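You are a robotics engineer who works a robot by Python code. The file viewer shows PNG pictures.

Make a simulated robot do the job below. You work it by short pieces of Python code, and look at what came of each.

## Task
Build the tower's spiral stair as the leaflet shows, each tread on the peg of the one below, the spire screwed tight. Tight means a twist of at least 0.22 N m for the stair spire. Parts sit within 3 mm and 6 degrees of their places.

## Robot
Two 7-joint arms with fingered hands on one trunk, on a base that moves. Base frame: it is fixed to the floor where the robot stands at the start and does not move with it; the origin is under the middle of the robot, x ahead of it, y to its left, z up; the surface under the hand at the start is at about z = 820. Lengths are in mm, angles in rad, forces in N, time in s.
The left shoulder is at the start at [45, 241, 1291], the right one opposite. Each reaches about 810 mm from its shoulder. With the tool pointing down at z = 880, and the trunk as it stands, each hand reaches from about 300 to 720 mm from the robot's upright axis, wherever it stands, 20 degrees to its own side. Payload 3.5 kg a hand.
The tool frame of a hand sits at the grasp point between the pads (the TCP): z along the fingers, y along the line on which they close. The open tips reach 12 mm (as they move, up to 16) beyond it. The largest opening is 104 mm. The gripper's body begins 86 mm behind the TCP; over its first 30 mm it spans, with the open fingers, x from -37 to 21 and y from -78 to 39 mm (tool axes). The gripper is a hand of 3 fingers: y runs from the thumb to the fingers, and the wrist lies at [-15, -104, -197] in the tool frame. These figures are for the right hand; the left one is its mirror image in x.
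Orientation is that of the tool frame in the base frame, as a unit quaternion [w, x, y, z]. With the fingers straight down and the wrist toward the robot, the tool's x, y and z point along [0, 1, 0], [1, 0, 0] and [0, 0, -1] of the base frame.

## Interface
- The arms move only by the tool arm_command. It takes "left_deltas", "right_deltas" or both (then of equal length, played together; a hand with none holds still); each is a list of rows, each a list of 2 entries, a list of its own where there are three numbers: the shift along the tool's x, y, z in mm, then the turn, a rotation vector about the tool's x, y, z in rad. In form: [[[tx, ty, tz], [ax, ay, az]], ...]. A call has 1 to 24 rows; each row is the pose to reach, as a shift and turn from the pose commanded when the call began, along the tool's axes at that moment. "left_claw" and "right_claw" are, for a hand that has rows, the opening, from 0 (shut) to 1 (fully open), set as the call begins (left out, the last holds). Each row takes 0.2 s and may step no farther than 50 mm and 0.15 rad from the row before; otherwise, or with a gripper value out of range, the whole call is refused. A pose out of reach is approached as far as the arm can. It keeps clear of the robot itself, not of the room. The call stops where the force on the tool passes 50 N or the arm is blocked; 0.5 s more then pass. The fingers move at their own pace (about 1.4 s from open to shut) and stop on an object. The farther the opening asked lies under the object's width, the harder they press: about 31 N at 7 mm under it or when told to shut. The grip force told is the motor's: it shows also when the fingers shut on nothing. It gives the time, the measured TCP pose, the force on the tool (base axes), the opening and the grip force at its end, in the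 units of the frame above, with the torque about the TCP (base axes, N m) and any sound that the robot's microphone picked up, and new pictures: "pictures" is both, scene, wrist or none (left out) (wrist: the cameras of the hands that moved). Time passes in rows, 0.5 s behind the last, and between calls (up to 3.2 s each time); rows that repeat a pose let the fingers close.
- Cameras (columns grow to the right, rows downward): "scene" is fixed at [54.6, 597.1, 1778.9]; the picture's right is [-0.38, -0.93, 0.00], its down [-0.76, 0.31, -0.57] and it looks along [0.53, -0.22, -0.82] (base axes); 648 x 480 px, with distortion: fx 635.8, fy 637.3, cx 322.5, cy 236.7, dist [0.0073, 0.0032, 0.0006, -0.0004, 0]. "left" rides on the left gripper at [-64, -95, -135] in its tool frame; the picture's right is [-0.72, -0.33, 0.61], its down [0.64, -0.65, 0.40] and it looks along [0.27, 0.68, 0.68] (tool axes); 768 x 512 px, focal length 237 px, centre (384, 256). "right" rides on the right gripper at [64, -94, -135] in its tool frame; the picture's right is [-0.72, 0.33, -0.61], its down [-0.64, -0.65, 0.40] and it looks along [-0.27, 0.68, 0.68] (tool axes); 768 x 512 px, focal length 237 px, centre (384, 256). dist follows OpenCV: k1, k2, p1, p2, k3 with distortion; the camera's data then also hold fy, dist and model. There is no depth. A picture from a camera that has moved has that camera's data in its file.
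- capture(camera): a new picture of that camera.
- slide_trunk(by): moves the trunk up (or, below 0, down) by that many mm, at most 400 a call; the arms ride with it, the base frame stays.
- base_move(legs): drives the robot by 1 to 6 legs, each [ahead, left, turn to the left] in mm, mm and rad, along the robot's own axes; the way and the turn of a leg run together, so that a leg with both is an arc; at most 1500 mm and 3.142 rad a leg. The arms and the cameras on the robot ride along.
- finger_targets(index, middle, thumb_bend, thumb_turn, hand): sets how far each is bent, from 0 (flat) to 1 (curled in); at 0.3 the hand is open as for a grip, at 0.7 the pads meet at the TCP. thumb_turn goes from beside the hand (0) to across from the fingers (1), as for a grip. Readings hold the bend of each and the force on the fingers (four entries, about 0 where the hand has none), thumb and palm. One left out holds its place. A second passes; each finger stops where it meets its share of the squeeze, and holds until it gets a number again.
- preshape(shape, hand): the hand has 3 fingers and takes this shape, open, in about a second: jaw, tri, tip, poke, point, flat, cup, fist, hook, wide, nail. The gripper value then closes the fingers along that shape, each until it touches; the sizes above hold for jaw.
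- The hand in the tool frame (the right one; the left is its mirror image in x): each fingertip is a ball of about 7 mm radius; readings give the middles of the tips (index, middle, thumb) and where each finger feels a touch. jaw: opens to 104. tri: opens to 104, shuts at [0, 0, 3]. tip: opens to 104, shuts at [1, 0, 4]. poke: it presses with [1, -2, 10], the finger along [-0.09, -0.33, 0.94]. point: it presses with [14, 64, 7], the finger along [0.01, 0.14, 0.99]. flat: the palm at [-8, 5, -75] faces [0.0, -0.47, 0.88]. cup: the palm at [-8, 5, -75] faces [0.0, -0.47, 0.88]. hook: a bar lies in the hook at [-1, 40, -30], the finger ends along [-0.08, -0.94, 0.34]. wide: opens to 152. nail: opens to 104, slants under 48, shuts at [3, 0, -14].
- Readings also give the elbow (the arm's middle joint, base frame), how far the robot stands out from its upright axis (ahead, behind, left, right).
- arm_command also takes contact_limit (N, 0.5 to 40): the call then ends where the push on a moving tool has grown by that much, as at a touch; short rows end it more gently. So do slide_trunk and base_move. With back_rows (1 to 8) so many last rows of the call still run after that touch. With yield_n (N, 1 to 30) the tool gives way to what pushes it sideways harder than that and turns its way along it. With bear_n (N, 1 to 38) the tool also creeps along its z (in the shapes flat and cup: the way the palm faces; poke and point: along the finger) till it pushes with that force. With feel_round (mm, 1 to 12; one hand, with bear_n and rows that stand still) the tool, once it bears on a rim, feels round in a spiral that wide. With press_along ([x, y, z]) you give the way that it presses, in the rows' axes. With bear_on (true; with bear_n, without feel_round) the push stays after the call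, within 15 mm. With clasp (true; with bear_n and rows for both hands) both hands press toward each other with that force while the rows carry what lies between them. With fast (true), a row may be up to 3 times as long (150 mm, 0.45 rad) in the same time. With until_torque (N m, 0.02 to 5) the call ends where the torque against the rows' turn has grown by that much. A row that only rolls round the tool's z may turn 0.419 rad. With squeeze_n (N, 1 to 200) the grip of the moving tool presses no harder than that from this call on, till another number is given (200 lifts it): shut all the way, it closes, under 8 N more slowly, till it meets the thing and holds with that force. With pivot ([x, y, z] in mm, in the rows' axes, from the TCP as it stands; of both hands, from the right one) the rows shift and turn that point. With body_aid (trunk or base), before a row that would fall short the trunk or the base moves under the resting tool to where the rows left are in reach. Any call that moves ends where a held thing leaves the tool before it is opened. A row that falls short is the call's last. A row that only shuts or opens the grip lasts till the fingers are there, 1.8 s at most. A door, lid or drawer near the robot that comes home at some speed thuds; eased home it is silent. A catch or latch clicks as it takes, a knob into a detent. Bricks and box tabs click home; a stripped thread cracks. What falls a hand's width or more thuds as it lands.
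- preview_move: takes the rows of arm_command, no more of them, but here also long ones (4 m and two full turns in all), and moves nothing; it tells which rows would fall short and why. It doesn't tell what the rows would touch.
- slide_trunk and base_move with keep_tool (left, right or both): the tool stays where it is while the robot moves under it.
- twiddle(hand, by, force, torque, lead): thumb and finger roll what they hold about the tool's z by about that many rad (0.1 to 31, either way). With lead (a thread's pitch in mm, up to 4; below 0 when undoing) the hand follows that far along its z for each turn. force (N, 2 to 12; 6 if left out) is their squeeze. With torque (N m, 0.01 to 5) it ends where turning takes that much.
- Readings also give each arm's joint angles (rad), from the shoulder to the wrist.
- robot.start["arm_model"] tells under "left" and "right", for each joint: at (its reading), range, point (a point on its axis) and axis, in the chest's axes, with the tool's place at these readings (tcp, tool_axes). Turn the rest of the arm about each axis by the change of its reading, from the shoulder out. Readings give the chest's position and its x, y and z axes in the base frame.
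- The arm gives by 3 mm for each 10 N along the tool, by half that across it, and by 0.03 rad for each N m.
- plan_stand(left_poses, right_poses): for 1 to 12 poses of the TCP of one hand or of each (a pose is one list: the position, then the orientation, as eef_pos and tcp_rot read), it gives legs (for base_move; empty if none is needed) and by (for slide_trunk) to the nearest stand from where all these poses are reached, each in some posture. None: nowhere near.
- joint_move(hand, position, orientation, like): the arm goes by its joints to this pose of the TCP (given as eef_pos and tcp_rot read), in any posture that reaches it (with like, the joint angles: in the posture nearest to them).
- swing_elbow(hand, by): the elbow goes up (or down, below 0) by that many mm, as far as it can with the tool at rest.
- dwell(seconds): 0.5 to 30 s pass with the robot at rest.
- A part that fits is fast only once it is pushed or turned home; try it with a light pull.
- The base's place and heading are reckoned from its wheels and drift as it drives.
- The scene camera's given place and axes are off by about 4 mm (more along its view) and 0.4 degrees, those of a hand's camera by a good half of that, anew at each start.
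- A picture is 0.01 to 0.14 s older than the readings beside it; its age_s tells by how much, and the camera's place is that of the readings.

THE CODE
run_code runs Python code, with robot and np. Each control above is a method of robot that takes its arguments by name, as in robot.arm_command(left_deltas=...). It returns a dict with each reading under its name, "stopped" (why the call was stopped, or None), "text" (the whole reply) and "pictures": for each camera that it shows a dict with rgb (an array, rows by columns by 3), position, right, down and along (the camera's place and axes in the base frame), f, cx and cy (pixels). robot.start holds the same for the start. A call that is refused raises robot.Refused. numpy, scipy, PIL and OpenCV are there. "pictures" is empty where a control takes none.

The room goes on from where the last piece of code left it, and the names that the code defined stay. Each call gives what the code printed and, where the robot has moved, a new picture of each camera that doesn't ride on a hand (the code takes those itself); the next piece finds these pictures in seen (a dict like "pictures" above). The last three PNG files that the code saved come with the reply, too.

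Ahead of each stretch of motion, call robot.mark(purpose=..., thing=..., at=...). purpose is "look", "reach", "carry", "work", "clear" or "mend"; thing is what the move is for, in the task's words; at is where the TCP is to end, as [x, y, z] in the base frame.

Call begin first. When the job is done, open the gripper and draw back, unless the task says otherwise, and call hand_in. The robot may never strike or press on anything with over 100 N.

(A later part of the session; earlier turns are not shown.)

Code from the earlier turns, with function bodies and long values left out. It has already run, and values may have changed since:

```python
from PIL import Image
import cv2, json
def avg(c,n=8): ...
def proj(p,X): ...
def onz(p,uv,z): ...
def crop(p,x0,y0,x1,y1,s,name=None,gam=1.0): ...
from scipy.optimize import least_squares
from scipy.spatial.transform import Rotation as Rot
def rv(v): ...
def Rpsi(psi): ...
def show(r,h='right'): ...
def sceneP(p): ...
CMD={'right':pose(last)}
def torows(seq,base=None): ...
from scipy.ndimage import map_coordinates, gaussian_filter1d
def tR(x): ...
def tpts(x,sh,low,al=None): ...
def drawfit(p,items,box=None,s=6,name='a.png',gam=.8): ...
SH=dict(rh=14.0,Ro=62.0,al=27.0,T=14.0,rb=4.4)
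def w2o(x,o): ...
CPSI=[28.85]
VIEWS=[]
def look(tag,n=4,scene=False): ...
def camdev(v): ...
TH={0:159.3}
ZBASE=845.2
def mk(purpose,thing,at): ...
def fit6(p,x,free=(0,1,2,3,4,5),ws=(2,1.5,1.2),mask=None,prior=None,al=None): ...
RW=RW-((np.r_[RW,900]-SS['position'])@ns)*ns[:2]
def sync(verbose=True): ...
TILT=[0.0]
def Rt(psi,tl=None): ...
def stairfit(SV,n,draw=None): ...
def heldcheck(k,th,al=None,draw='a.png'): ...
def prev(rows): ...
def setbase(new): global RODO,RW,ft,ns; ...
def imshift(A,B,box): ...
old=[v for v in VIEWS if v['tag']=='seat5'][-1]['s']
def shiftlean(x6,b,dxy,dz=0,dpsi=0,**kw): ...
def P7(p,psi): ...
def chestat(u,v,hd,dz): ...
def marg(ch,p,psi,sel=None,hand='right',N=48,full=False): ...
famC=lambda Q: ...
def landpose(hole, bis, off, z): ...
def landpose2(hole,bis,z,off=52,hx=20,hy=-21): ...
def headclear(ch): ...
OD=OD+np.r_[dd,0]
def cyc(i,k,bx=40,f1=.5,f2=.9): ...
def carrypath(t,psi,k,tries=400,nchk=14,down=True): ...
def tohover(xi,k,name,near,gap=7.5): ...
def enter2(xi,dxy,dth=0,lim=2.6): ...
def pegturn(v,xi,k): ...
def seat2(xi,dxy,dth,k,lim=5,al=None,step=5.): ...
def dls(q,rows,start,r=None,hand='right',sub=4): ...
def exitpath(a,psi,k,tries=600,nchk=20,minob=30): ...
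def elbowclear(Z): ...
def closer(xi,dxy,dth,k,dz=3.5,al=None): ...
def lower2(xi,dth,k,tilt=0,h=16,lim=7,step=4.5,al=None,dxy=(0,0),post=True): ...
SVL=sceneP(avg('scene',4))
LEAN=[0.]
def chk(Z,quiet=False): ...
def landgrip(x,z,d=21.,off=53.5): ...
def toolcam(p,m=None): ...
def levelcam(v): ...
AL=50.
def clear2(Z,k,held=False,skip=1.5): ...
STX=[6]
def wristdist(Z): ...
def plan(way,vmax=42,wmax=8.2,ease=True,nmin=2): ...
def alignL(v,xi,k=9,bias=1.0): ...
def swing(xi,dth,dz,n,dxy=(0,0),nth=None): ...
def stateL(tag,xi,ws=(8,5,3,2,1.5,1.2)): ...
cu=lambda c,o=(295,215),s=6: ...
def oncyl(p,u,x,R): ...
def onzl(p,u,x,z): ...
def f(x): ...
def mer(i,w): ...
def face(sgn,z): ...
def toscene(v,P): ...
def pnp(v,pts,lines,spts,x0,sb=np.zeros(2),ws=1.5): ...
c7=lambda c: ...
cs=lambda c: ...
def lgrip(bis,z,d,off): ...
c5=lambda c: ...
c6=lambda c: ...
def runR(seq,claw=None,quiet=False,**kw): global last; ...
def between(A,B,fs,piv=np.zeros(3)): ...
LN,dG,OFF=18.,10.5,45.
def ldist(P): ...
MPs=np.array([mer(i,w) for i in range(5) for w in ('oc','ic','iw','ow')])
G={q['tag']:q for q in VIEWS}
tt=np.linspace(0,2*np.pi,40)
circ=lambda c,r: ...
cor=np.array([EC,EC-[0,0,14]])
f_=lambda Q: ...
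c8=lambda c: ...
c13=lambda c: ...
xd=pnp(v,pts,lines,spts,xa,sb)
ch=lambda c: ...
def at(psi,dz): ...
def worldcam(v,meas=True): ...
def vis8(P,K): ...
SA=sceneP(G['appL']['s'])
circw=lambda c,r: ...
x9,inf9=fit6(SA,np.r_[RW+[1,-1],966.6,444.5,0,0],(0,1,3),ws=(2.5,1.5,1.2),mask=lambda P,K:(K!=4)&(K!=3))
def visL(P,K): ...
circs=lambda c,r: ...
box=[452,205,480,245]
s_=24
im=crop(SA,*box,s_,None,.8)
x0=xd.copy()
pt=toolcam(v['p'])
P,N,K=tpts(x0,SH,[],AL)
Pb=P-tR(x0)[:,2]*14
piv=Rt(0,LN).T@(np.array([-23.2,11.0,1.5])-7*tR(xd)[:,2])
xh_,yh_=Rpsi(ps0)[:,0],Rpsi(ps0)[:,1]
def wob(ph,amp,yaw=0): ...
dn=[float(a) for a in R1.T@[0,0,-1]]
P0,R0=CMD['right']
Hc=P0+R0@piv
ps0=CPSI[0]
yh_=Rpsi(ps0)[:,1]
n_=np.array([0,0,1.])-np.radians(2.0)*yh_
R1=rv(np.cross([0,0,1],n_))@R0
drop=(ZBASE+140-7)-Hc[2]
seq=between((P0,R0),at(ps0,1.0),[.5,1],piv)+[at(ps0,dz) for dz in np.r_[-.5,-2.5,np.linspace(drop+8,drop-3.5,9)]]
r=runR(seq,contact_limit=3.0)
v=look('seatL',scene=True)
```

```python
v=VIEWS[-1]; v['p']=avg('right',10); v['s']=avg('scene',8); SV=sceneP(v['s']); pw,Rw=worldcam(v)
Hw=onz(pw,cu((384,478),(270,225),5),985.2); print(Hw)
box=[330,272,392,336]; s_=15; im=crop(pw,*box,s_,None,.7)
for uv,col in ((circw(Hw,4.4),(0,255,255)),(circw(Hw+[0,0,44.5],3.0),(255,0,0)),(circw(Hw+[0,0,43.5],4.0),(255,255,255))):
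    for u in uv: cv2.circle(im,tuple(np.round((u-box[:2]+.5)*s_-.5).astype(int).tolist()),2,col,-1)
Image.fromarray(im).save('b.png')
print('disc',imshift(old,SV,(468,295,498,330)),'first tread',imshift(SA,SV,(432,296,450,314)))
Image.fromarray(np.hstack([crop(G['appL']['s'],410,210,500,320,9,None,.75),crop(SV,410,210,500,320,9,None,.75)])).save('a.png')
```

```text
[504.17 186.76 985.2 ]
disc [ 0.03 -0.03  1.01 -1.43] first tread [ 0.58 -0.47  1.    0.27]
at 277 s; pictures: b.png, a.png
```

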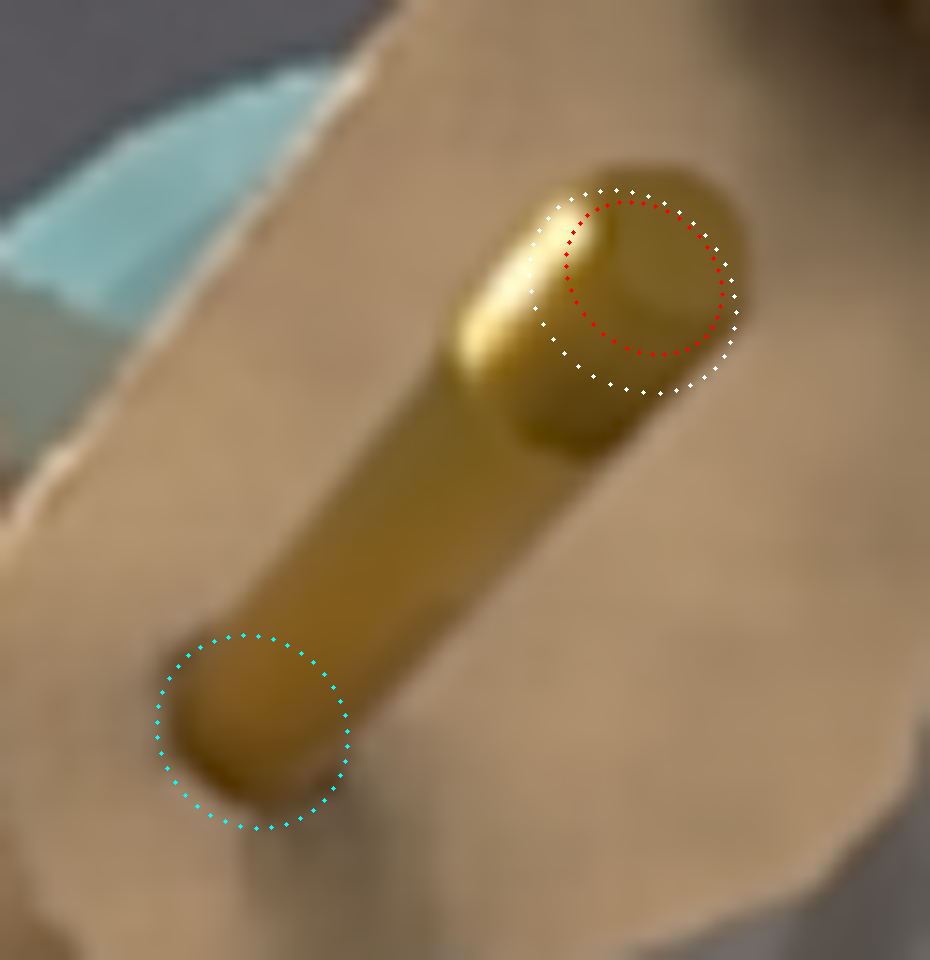

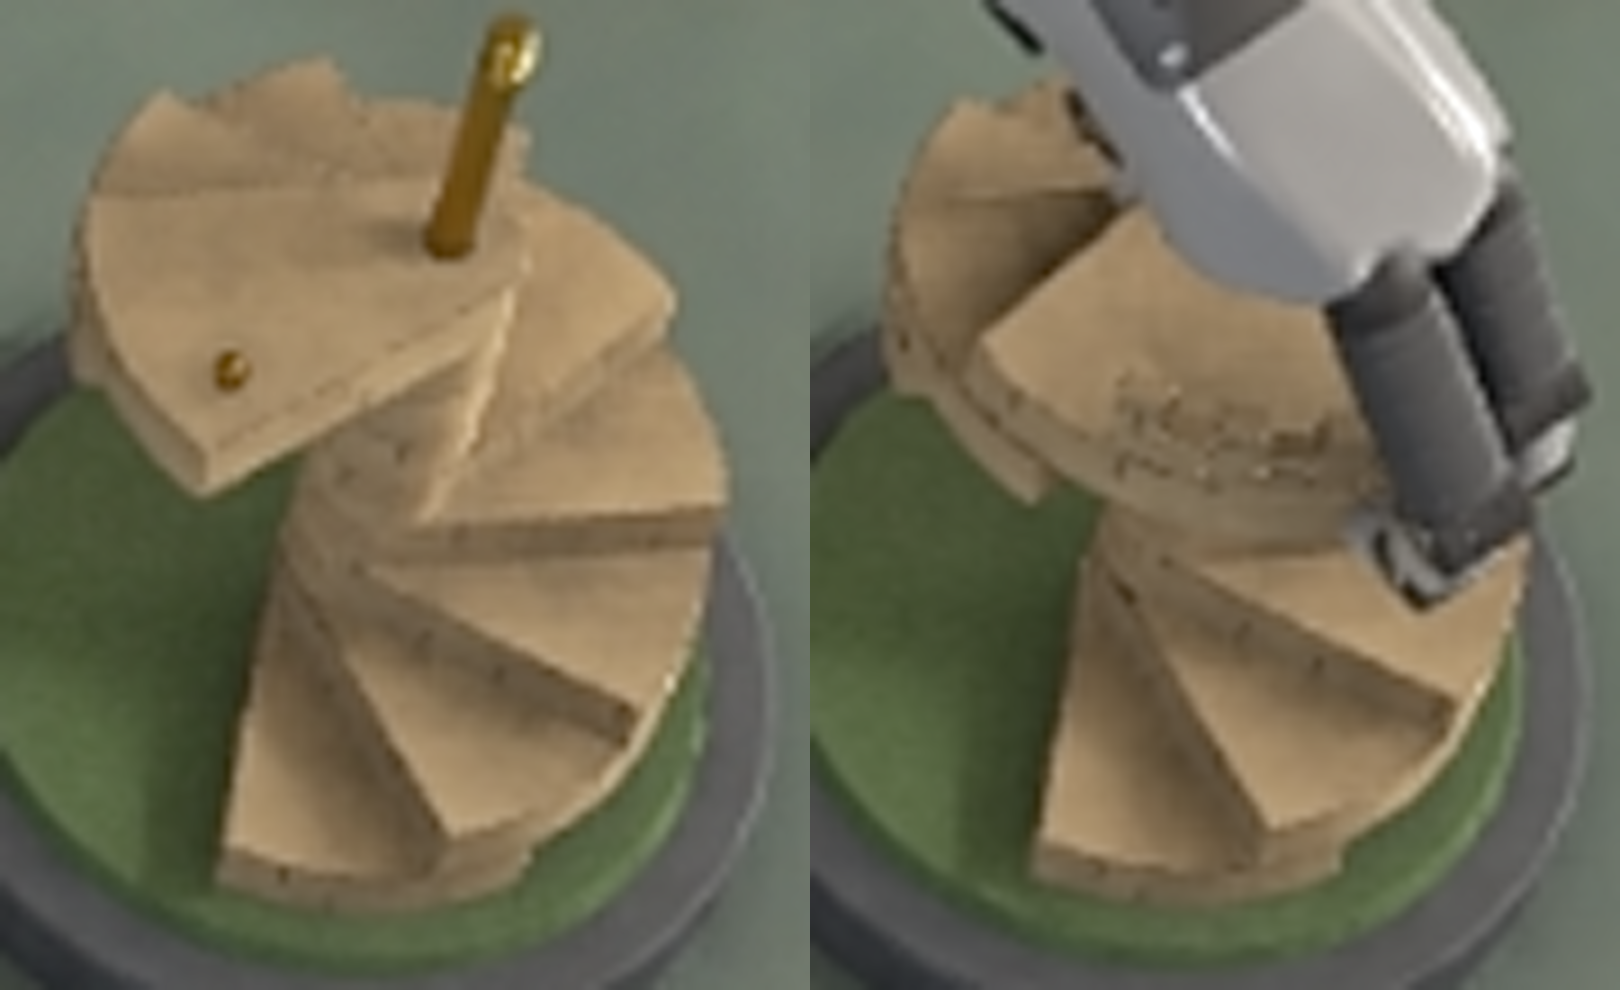

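```python
SLV=w2o([584.7,458.9,858.4],OD)+[1.7,1.7,0]; SPI=w2o([577.3,411.8,822.4],OD)+[1.7,1.7,0]; print(SLV,SPI)
OBST={'spire':(SPI,20,893),'sleeve':(SLV,13,864)}; LEAN[0]=0; STX[0]=18
def blend(Z,n0,n1):
    w0=Rot.from_matrix(Rpsi(CPSI[0]).T@CMD['right'][1]).as_rotvec()
    return [(z[:3].copy(),Rpsi(z[3])@rv(w0*np.clip((n1-i-1)/(n1-n0),0,1))) for i,z in enumerate(Z)]
for psS in (150,140,130):
    gS=np.r_[SLV[:2],855]-Rpsi(psS)@[-2.5,0,0]; g=CMD['right'][0]
    Z=plan([(g+[0,0,28],CPSI[0]),(g+[2,28,62],CPSI[0]-4),(np.array([545,350,1005.]),(CPSI[0]+psS)/2-8),(gS+[-3,-10,78],psS+1),(gS+[0,0,48],psS)])
    seq=blend(Z,2,7); t_=robot.preview_move(right_deltas=torows(seq+[(gS,Rpsi(psS))]))['text'].split('\n')[0]
    D,Zf=clear2(np.vstack([np.r_[g,CPSI[0]],Z]),10,skip=3); print(psS,len(Z),t_[:150],{n:int(d.min()) for n,d in D.items()}); elbowclear(np.vstack([Z,np.r_[gS,psS]]))
S8=sceneP(avg('scene',10)); crop(S8,268,262,334,310,16,'a.png',.7);
```

```text
[583.23 452.43 863.  ] [575.94 405.32 827.  ]
150 11 every row is in reach {'rod': 50, 'stair': 26, 'spire': 19, 'sleeve': 38, 'shelf': 39, 'leaf': 104}
 rod tip to upper arm 150, forearm 146; least joint margin [1.51 0.92 0.92 0.42 0.73 0.4  1.01] elbow end [ 528.  212. 1177.] max u 575
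140 11 every row is in reach {'rod': 50, 'stair': 26, 'spire': 13, 'sleeve': 38, 'shelf': 40, 'leaf': 105}
 rod tip to upper arm 151, forearm 141; least joint margin [1.51 1.   0.92 0.42 0.73 0.4  1.01] elbow end [ 534.  187. 1179.] max u 572
130 11 every row is in reach {'rod': 53, 'stair': 26, 'spire': 7, 'sleeve': 38, 'shelf': 41, 'leaf': 110}
 rod tip to upper arm 156, forearm 138; least joint margin [1.51 1.08 0.92 0.42 0.75 0.4  1.01] elbow end [ 537.  165. 1181.] max u 568
at 277 s; pictures: scene, a.png
```

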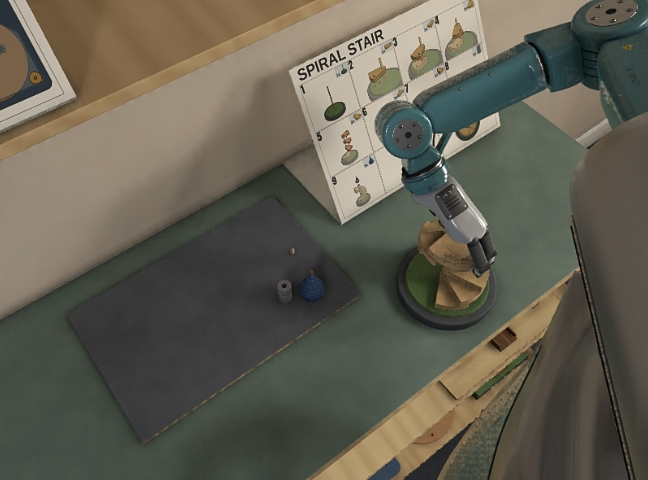

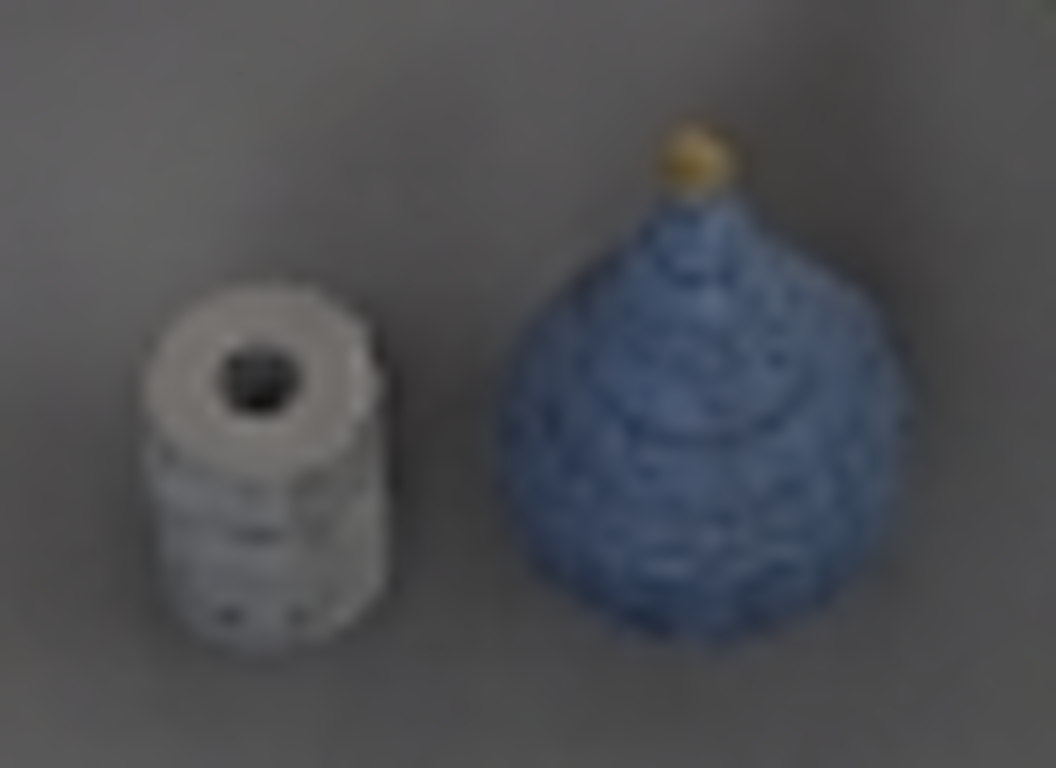

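```python
import inspect
S0=avg('scene',4)
mk('clear','landing',CMD['right'][0])
r=runR([CMD['right']],claw=0.85)
v=look('land_released',scene=True)
Image.fromarray(np.clip(v['p']['rgb'],0,255).astype(np.uint8)).save('a.png')
S1=avg('scene',4)
Image.fromarray(np.hstack([crop(S0,400,170,560,350,4),crop(S1,400,170,560,350,4)])).save('b.png')
print(imshift(S0,S1,(468,295,498,330)))
```

```text
stop: None | t 278.4
 pos [478.3, 195.8, 982.9] psi -171.35 zaxis [ 0.02 -0.24 -0.97] F [-1.0, -0.2, 0.0] T [0.01, 0.0, -0.01] open 87.7 grip 0.0
 q [1.367, 1.244, -1.709, 1.997, 1.913, -1.637, -1.785] elbow [529.7, 13.3, 1264.7] chest [88.2, 316.2, 1301.1]
 tips [[5.0, 51.2, 4.0], [-10.6, 51.4, 4.1], [0.3, -52.3, 3.3]] ff [0.0, 0.0, 0.1, 0.0, 0.0, 0.1]
  ['right_mean force: [-0.58, 0.4, 0.47]', "right joints allow a turn about the tool's z of: [1.745, -2.094]"]
 meas-cmd [ 0.38  0.72 -0.27] [ 0.05 -0.25  0.05]
[ 0.01  0.01  1.01 -0.45]
at 278 s; pictures: scene, a.png, b.png
```

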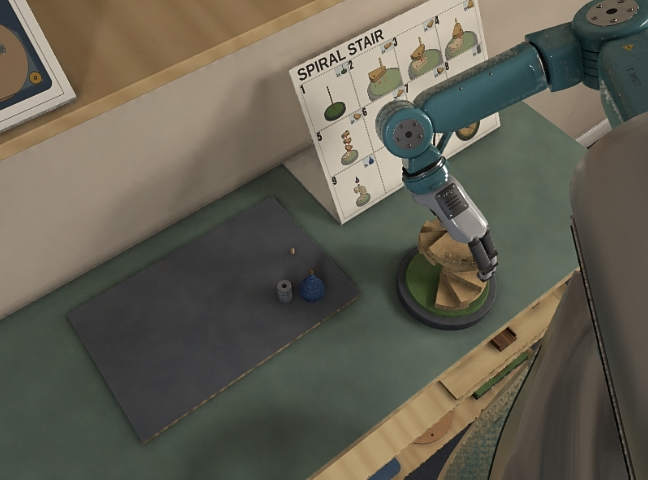

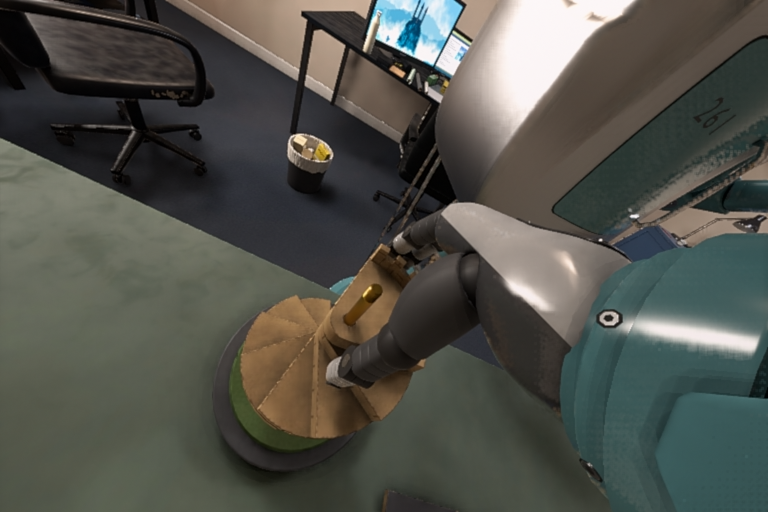

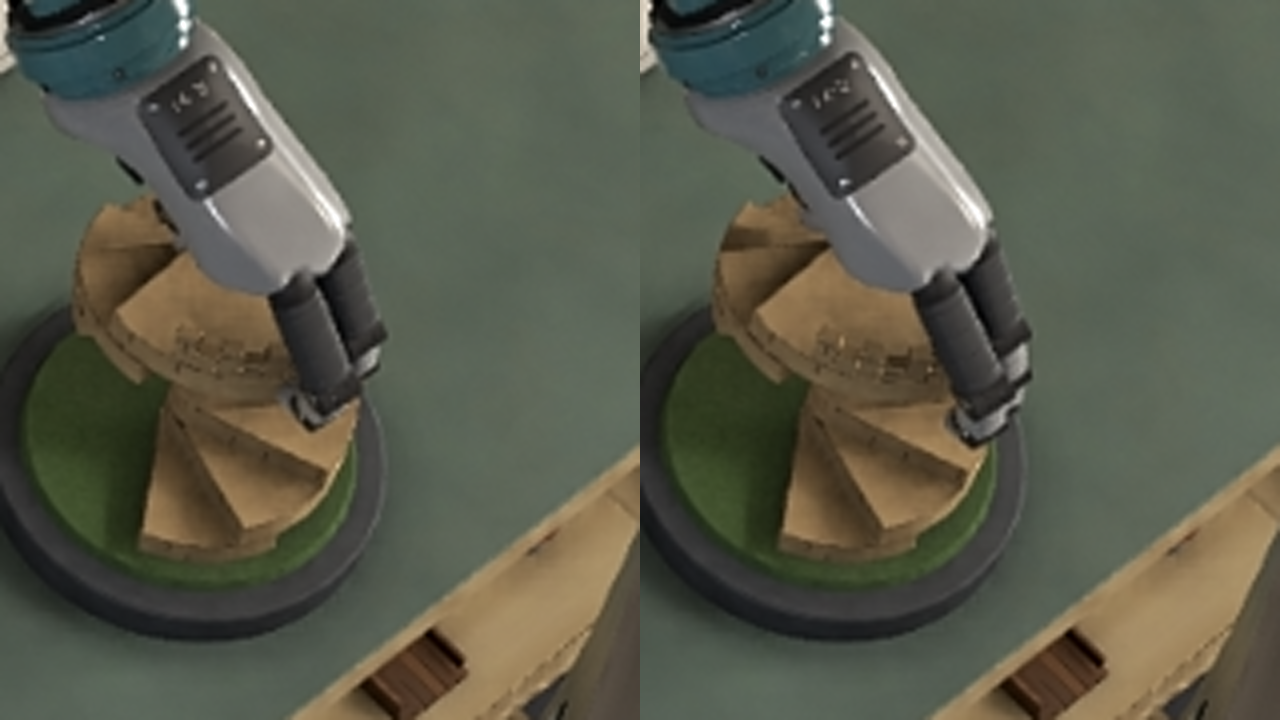

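```python
psS=150; gS=np.r_[SLV[:2],855]-Rpsi(psS)@[-2.5,0,0]; g=CMD['right'][0]
Z=plan([(g+[0,0,28],CPSI[0]),(g+[2,28,62],CPSI[0]-4),(np.array([545,350,1005.]),(CPSI[0]+psS)/2-8),(gS+[-3,-10,78],psS+1),(gS+[0,0,48],psS)])
print(Z.round(1)); ec=elbowclear(Z)
seq=blend(Z,2,7)
pv=robot.preview_move(right_deltas=torows(seq)); print(pv['text'])
assert ec>105
mk('reach','sleeve',Z[-1,:3])
r=runR(seq,contact_limit=None) if False else runR(seq)
TILT[0]=0
v=look('slv_app',scene=True)
Image.fromarray(np.clip(v['p']['rgb'],0,255).astype(np.uint8)).save('a.png')
SV=avg('scene',6)
Image.fromarray(crop(SV,385,190,515,340,6)).save('b.png')
```

```text
[[ 477.9  195.1 1004.6  188.6]
 [ 478.9  210.7 1038.8  186.4]
 [ 486.7  246.6 1042.7  180.5]
 [ 504.5  280.1 1033.7  173.9]
 [ 524.1  311.7 1022.   167.7]
 [ 542.   343.4 1008.1  162.2]
 [ 555.6  375.9  991.3  158. ]
 [ 567.3  406.7  970.4  154.5]
 [ 576.7  433.4  943.8  151.7]
 [ 581.   446.9  916.2  150.3]
 [ 582.   450.3  903.   150. ]]
 rod tip to upper arm 176, forearm 171; least joint margin [1.51 1.02 0.92 0.42 0.74 0.4  1.01] elbow end [ 543.  190. 1203.] max u 575
every row is in reach
right fingertips at the last pose, as now bent (base frame): [[535.0, 471.0, 899.0], [543.0, 485.0, 899.0], [627.0, 424.0, 900.0]]
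stop: None | t 281.0
 pos [581.4, 450.5, 902.9] psi 150.10 zaxis [-0.  0. -1.] F [0.2, 0.6, -0.6] T [-0.01, -0.04, 0.01] open 87.5 grip 0.1
 q [1.23, 0.62, -1.543, 1.012, 2.084, -1.25, -1.728] elbow [541.2, 188.1, 1199.5] chest [88.5, 316.9, 1301.8]
 tips [[5.0, 51.2, 4.0], [-10.6, 51.4, 4.1], [0.3, -52.3, 3.3]] ff [0.0, 0.1, 0.1, 0.0, 0.0, 0.0]
  ["right joints allow a turn about the tool's z of: [0.873, -1.396]"]
 meas-cmd [-0.58  0.23 -0.1 ] [0.14 0.21 0.1 ]
at 281 s; pictures: scene, a.png, b.png
```

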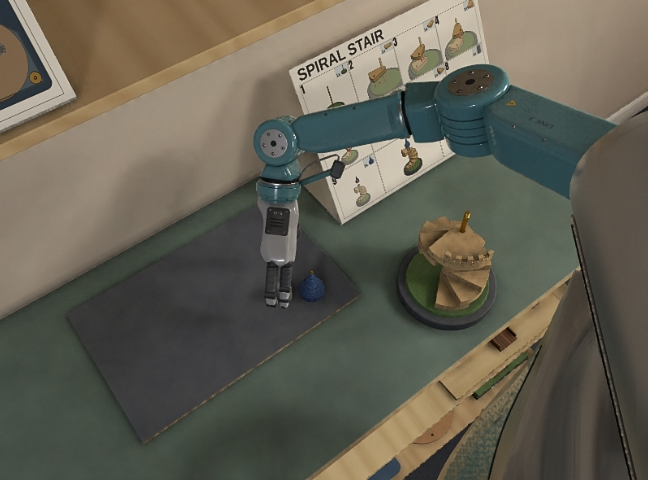

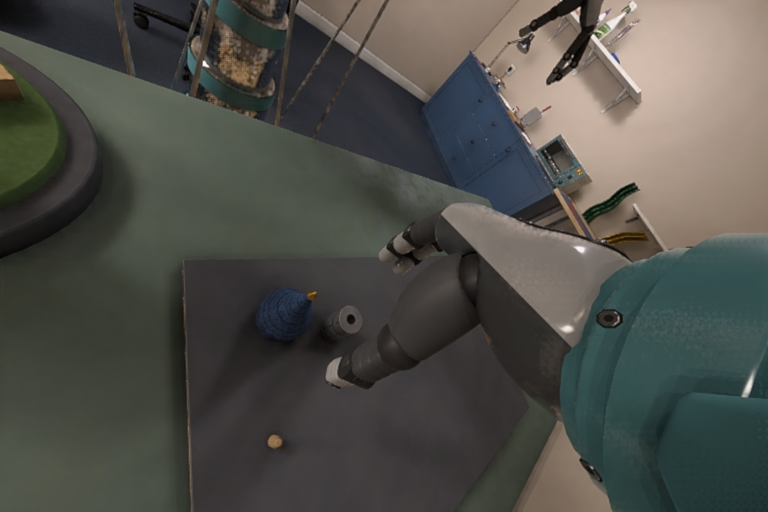

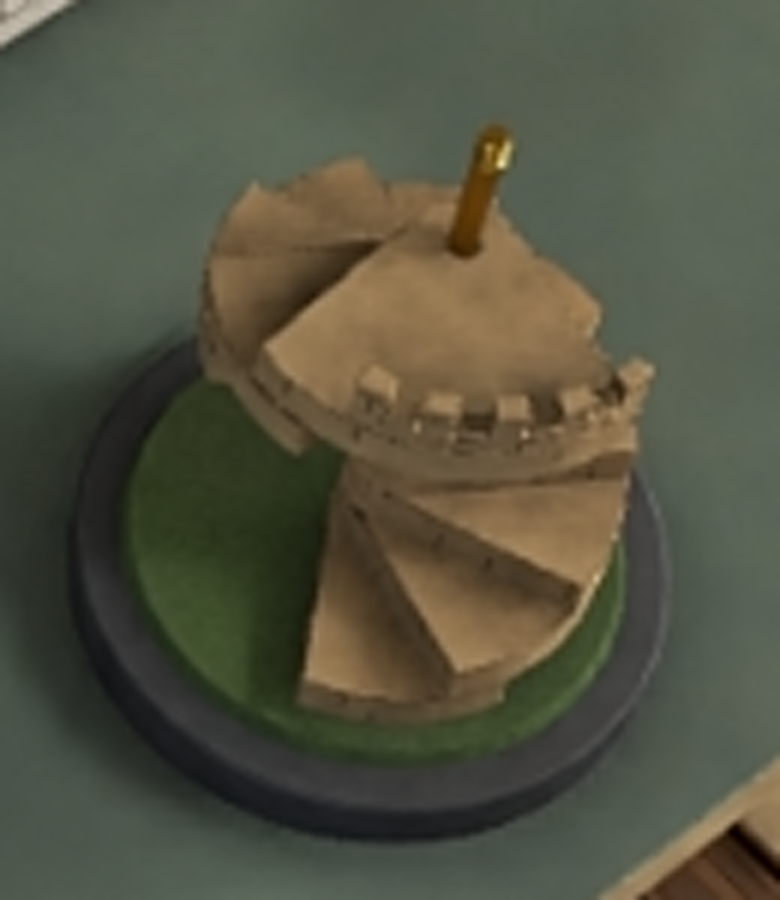

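```python
Image.fromarray(crop(v['p'],240,270,380,360,8,gam=.7)).save('a.png')
```

```text
at 281 s; pictures: a.png
```

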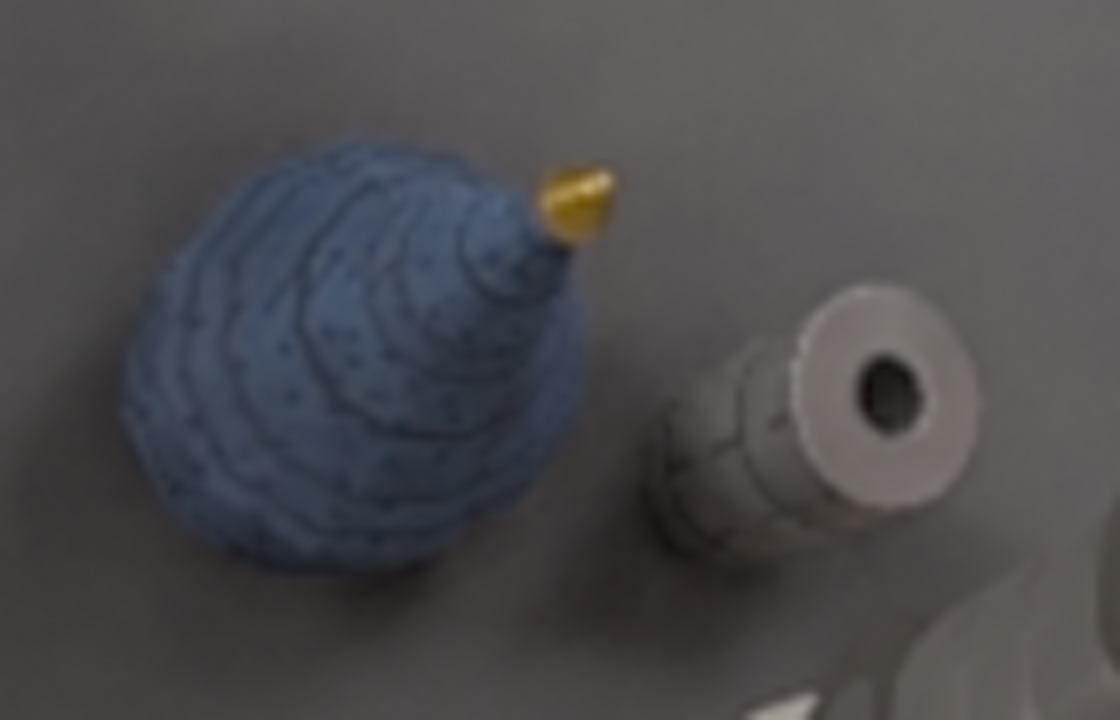

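```python
camdev(v)
cw,Rw=worldcam(v)
for z in (860,863,866): print(z,onz(cw,(240+889/8-.5,270+395/8-.5),z))
print(proj(cw,[SLV,[SLV[0],SLV[1],827],SPI,[SPI[0],SPI[1],893]]))
```

```text
 cam-cmd [ 0.69 -1.08 -1.44] [0.14 0.14 0.02]
860 [584.63 456.07 860.  ]
863 [585.44 454.26 863.  ]
866 [586.25 452.44 866.  ]
[[348.78 316.15]
 [329.62 324.77]
 [280.21 312.74]
 [311.25 289.29]]
at 281 s; pictures: none, as the robot has not moved
```

```python
print(robot.start['pictures']['scene']['position'],S0['position'],S0['along'],robot.start['pictures']['scene']['along'])
def edgesabs(p,P,T,w,thr=2.0,sg=None):
    uv=proj(p,P); t=proj(p,P+T*.2)-uv; n=np.stack([t[:,1],-t[:,0]],-1); n/=np.linalg.norm(n,axis=1)[:,None]+1e-12
    im=p['rgb'].astype(np.float32); s=np.arange(-w-2,w+2.01,.25); XY=uv[:,None]+s[None,:,None]*n[:,None]
    V=np.stack([map_coordinates(im[...,c],[XY[...,1],XY[...,0]],order=3,mode='nearest') for c in range(3)],-1)
    G=gaussian_filter1d(V,2.0,axis=1,order=1)*4; d=np.linalg.norm(G,axis=-1)
    dd=np.where(np.abs(s)<=w,d,-1e9); i=np.argmax(dd,1); j=np.arange(len(i)); a,b,c=d[j,i-1],d[j,i],d[j,i+1]
    off=s[i]+.25*np.clip((a-c)/(2*(a-2*b+c)-1e-9),-1,1); ok=(b>thr)&(b>=a)&(b>=c)
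    return uv+off[:,None]*n,n,ok,b
def slvpts(p,x,R=12.,H=36.,rb=4.5):
    # x: top centre (3), tilt about x,y (deg)
    M=rv([np.radians(x[3]),np.radians(x[4]),0]); c=np.array(x[:3]); ax=M[:,2]
    a=np.linspace(0,2*np.pi,48,endpoint=False); D=np.stack([np.cos(a),np.sin(a),0*a],-1)@M.T; T=np.cross(ax,D)
    d=p['position']-c; d=d-ax*(d@ax); L=np.linalg.norm(d); d/=L; sd=np.cross(ax,d); ca=R/L; sa=np.sqrt(1-ca*ca)
    P=[c+R*D,c+rb*D[::2]]; TT=[T,T[::2]]; K=[np.zeros(48),np.ones(24)]
    for sg in (-1,1):
        h=np.linspace(3,H-2,14)[:,None]; P.append(c+R*(d*ca+sg*sd*sa)-ax*h); TT.append(np.tile(ax,(14,1))); K.append(np.full(14,2.5+sg/2))
    b=np.linspace(-1.3,1.3,20); Db=np.cos(b)[:,None]*d+np.sin(b)[:,None]*sd; P.append(c-ax*H+R*Db); TT.append(np.cross(ax,Db)); K.append(np.full(20,4))
    return np.vstack(P),np.vstack(TT),np.concatenate(K)
def slvfit(p,x,free=(0,1),ws=(2.5,1.5,1.),mask=None,dims=(12.,36.,4.5)):
    x=np.r_[x[:5],dims].astype(float); free=list(free)
    for w in ws:
        P,T,K=slvpts(p,x,*x[5:]); e,n,ok,b=edgesabs(p,P,T,w)
        if mask is not None: ok&=mask(P,K)
        def f(q):
            y=x.copy(); y[free]=q; return np.einsum('ij,ij->i',proj(p,slvpts(p,y,*y[5:])[0])-e,n)[ok]
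        s_=least_squares(f,x[free],loss='cauchy',f_scale=.2); x[free]=s_.x
    return x,dict(med=np.median(np.abs(s_.fun)),n=ok.sum(),e=e[ok],uv=proj(p,slvpts(p,x,*x[5:])[0]))
vv=dict(v); vv['p']=avg('right',10); cw,Rw=worldcam(vv)
for fr in [(0,1),(0,1,5,7),(0,1,5,6,7),(0,1,2,6,7)]:
    x,inf=slvfit(cw,[585.4,454.3,863,0,0],fr); print(fr,x,inf['med'],inf['n'])
x,inf=slvfit(cw,[585.4,454.3,863,0,0],(0,1,5,6,7))
drawfit(cw,[(inf['uv'],(0,255,0)),(inf['e'],(255,0,0))],s=14,name='a.png',gam=.6)
print(stairfit(SV,9)-TH[:9])
for fr in [(3,),(2,3),(0,1,3),(2,3,4,5)]:
    xl,inf=fit6(SV,np.r_[RW,854.6+14*9,147.5],fr,al=AL,mask=lambda P,K:(K!=1)); print(fr,xl,inf['med'],inf['n'])
drawfit(SV,[(inf['uv'],(0,255,0)),(inf['e'],(255,0,0))],s=12,name='b.png')
```

```text
[  54.6  597.1 1778.9] [  54.6  597.1 1778.9] [ 0.53 -0.22 -0.82] [ 0.53 -0.22 -0.82]
(0, 1) [585.35 454.06 863.     0.     0.    12.    36.     4.5 ] 0.2199073555825118 104
(0, 1, 5, 7) [585.41 454.08 863.     0.     0.    11.86  36.     4.24] 0.17065341052534988 106
(0, 1, 5, 6, 7) [585.42 454.08 863.     0.     0.    11.86  36.53   4.24] 0.1543960801928171 108
(0, 1, 2, 6, 7) [584.85 455.35 860.9    0.     0.    12.    36.95   4.29] 0.15346095844808905 108
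Traceback (most recent call last):
  File "code181", line 34, in <module>
    print(stairfit(SV,9)-TH[:9])
                         ~~^^^^
KeyError: slice(None, 9, None)
at 281 s; pictures: a.png
```

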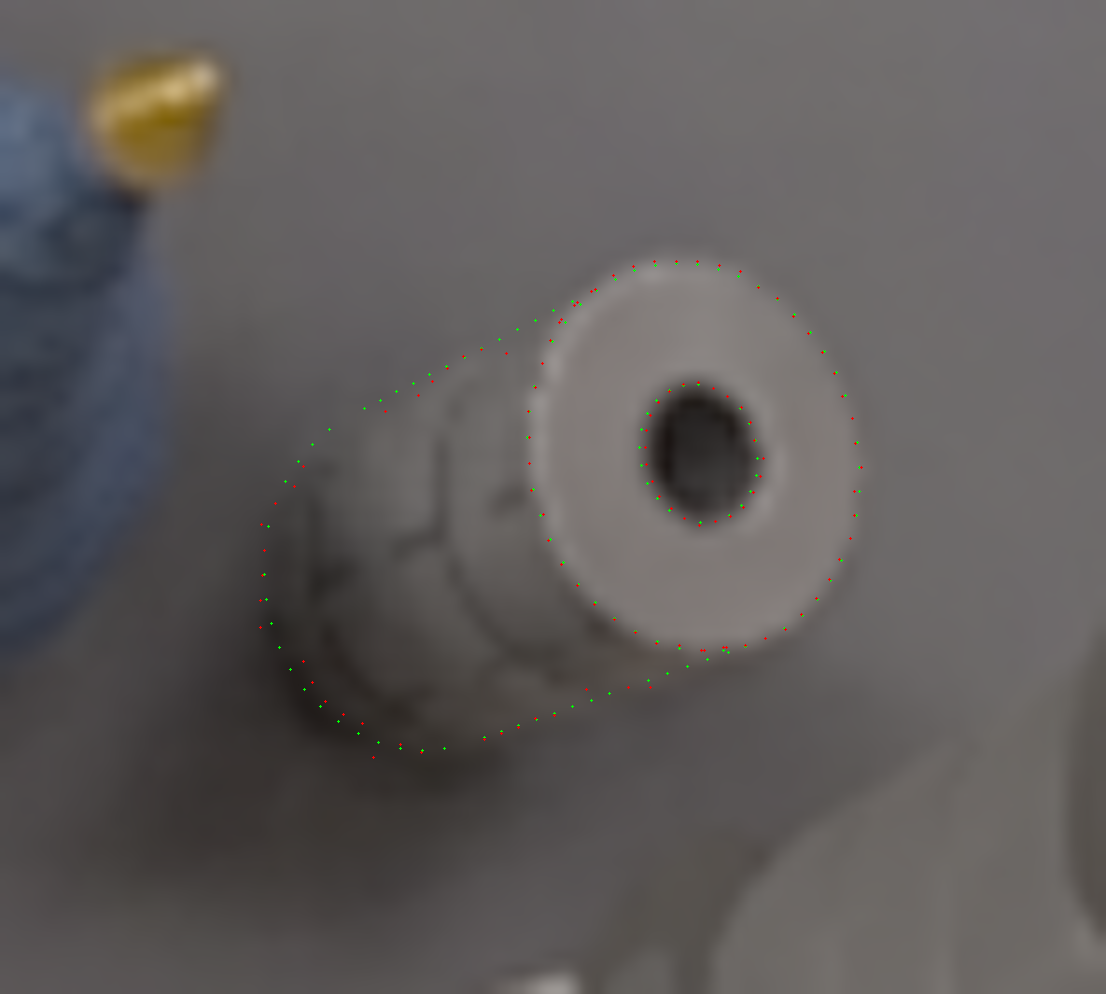

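```python
SLV=np.array([585.4,454.1,863.])
print(TH)
print(stairfit(SV,9)-np.array([TH[j] for j in range(9)]))
for fr in [(3,),(2,3),(0,1,3),(2,3,4,5)]:
    xl,inf=fit6(SV,np.r_[RW,854.6+14*9,147.5],fr,al=AL,mask=lambda P,K:(K!=1)); print(fr,xl,inf['med'],inf['n'])
drawfit(SV,[(inf['uv'],(0,255,0)),(inf['e'],(255,0,0))],s=12,name='b.png')
Image.fromarray(np.hstack([crop(SV,268,262,332,310,14,gam=.6)])).save('a.png')
print([ (i,w['tag']) for i,w in enumerate(VIEWS)])
```

```text
{0: 159.3, 1: 195.3, 2: 230.5, 3: 265.3, 4: 300.7, 5: 336.1, 6: 373.0, 7: 410.0, 8: 445.3}
[15.68  4.25  5.33 -1.54 -0.18 -0.16  0.   -5.12  3.57]
(3,) [501.72 193.44 980.6  150.99   0.     0.  ] 0.4509027681071881 38
(2, 3) [501.72 193.44 977.34 149.25   0.     0.  ] 0.29243862944553495 30
(0, 1, 3) [499.73 192.05 980.6  147.25   0.     0.  ] 0.13435543975016548 37
(2, 3, 4, 5) [501.72 193.44 975.34 149.63  -0.56  -6.56] 0.09221591651626074 34
[(0, 'app0'), (1, 'grip0'), (2, 'grip0b'), (3, 'grip0c'), (4, 'hov0'), (5, 'near0'), (6, 'thr0'), (7, 'mid0'), (8, 'seat0'), (9, 'app1'), (10, 'grip'), (11, 'hov1'), (12, 'seat1'), (13, 'seat1'), (14, 'low1'), (15, 'seat1'), (16, 'app5'), (17, 'app5'), (18, 'grip'), (19, 'hov2'), (20, 'ent2'), (21, 'ent2b'), (22, 'ent2c'), (23, 'low2'), (24, 'seat2'), (25, 'app4'), (26, 'grip'), (27, 'hov3'), (28, 'low3'), (29, 'seat3'), (30, 'app3'), (31, 'grip'), (32, 'hov4'), (33, 'ent4'), (34, 'ent4'), (35, 'ent4'), (36, 'ent4d'), (37, 'low4'), (38, 'seat4'), (39, 'app8'), (40, 'grip'), (41, 'hov5'), (42, 'low5'), (43, 'seat5'), (44, 'app7'), (45, 'grip'), (46, 'hov6'), (47, 'ent6'), (48, 'ent6'), (49, 'low6'), (50, 'seat6'), (51, 'after6'), (52, 'predrive'), (53, 'postdrive'), (54, 'app6'), (55, 'app6'), (56, 'grip'), (57, 'hov7'), (58, 'near7'), (59, 'ent7'), (60, 'low7'),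 (61, 'seat7'), (62, 'low7b'), (63, 'seat7'), (64, 'app0'), (65, 'grip'), (66, 'hov8'), (67, 'near8'), (68, 'ent8'), (69, 'low8'), (70, 'seat8'), (71, 'appL'), (72, 'preL'), (73, 'gripL'), (74, 'hovL'), (75, 'nearL'), (76, 'entL'), (77, 'entL2'), (78, 'swL1'), (79, 'freeL'), (80, 'preL2'), (81, 'gripL2'), (82, 'lowL'), (83, 'easeL'), (84, 'lowL'), (85, 'lowL'), (86, 'lowL'), (87, 'seatL'), (88, 'wobL'), (89, 'seatL'), (90, 'land_released'), (91, 'slv_app')]
at 281 s; pictures: b.png, a.png
```

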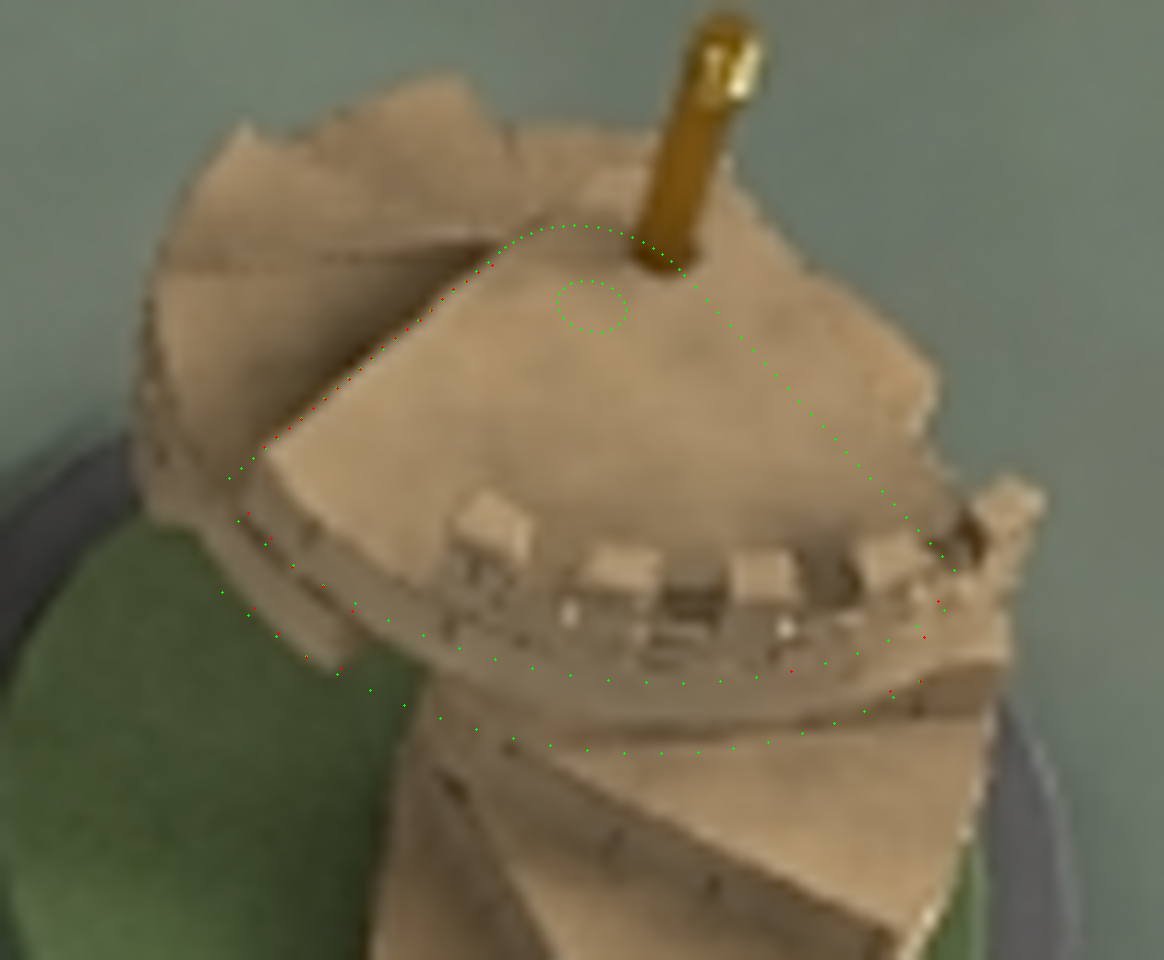

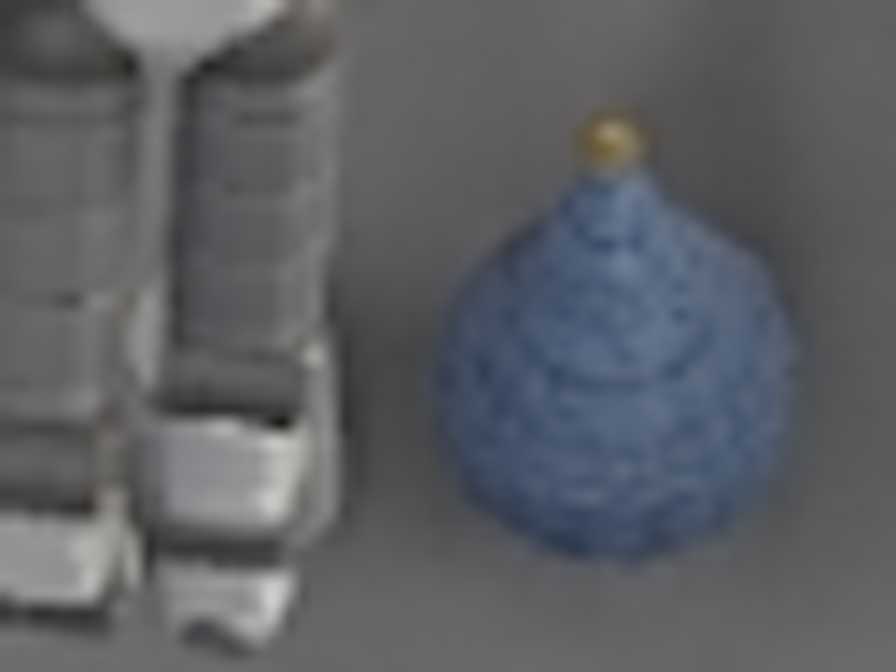

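```python
np.set_printoptions(precision=4,suppress=True)
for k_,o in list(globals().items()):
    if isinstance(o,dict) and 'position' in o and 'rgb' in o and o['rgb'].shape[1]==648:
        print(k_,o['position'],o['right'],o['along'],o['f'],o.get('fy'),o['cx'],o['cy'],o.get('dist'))
o=robot.start['pictures']['scene']; print('start',o['position'],o['right'],o['along'],o['f'],o.get('fy'),o['cx'],o['cy'],o.get('dist'))
print(proj(SV,[np.r_[RW,980.6],np.r_[RW,1028]]))
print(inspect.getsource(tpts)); print(SH)
```

```text
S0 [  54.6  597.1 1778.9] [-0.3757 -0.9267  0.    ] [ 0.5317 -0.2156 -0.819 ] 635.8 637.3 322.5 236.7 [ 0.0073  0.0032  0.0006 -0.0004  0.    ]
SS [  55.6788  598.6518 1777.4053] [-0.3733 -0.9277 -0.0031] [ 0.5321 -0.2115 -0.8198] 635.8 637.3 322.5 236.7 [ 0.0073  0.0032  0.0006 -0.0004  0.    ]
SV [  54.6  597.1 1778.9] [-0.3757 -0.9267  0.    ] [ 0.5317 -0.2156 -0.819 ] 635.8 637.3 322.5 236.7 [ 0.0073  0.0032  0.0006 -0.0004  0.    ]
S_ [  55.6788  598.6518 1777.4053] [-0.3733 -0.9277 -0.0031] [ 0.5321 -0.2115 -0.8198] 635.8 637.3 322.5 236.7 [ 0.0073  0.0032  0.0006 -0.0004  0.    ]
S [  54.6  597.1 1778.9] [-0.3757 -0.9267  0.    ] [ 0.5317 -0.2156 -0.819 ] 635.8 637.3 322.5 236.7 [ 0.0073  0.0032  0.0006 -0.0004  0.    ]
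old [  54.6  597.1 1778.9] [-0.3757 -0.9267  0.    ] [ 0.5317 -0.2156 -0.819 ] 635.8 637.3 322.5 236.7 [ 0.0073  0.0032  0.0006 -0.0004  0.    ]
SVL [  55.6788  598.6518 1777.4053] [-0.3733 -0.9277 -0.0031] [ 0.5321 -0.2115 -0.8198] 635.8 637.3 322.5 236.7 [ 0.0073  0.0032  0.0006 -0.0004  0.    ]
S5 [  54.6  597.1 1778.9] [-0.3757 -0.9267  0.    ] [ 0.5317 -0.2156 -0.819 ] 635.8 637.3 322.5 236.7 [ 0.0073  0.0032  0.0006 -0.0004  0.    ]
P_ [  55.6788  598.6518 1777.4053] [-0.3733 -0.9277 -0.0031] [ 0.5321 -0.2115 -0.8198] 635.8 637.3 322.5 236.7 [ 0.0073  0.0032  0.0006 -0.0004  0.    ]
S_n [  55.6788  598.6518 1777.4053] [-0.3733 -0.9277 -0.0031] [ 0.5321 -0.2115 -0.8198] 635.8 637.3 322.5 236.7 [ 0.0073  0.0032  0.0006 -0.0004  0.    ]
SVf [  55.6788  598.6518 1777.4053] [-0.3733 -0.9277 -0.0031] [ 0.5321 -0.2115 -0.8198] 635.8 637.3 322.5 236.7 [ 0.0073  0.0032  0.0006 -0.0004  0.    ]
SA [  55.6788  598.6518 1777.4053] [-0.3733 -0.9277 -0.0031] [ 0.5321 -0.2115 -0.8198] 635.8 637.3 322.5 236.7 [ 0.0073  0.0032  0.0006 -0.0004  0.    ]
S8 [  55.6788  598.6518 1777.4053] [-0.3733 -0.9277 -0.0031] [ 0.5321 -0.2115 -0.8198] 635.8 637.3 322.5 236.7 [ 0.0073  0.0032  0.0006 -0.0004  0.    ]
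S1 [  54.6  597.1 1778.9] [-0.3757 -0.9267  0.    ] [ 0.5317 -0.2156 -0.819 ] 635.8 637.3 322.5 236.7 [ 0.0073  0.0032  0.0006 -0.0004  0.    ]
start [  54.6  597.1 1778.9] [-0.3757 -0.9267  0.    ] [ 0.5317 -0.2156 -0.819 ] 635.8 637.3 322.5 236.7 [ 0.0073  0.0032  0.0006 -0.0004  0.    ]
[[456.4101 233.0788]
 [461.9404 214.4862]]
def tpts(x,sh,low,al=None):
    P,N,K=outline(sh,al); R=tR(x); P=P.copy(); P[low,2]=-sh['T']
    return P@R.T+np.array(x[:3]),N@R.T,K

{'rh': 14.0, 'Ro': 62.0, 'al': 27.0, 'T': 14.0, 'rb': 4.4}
at 281 s; pictures: none, as the robot has not moved
```

```python
np.set_printoptions(precision=2,suppress=True)
SCAL=dict(SVL); S0=dict(SCAL)
def sceneP(p):
    q=dict(SCAL); q['rgb']=p['rgb']; return q
SV=sceneP(SV); SV_L=SV
THa=np.array([TH[j] for j in range(9)])
sf=stairfit(SV,9,draw='a.png'); print(sf,sf-THa)
for fr in [(3,),(2,3),(2,3,4,5),(0,1,3)]:
    xl,inf=fit6(SV,np.r_[RW,854.6+14*9,147.5],fr,al=AL); print(fr,xl,inf['med'],inf['n'])
xl,inf=fit6(SV,np.r_[RW,854.6+14*9,147.5],(2,3),al=AL)
drawfit(SV,[(inf['uv'],(0,255,0)),(inf['e'],(255,0,0))],s=12,name='b.png')
```

```text
[159.79 198.14 234.85 259.89 298.99 334.08 374.33 410.12 446.87] [ 0.49  2.84  4.35 -5.41 -1.71 -2.02  1.33  0.12  1.57]
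(3,) [501.72 193.44 980.6  146.91   0.     0.  ] 0.13157400644576284 36
(2, 3) [501.72 193.44 984.79 148.93   0.     0.  ] 0.32362155753632427 63
(2, 3, 4, 5) [501.72 193.44 986.37 149.55  -2.9    5.08] 0.3032125166888499 61
(0, 1, 3) [503.16 190.13 980.6  147.18   0.     0.  ] 0.18012716079066105 64
at 281 s; pictures: a.png, b.png
```

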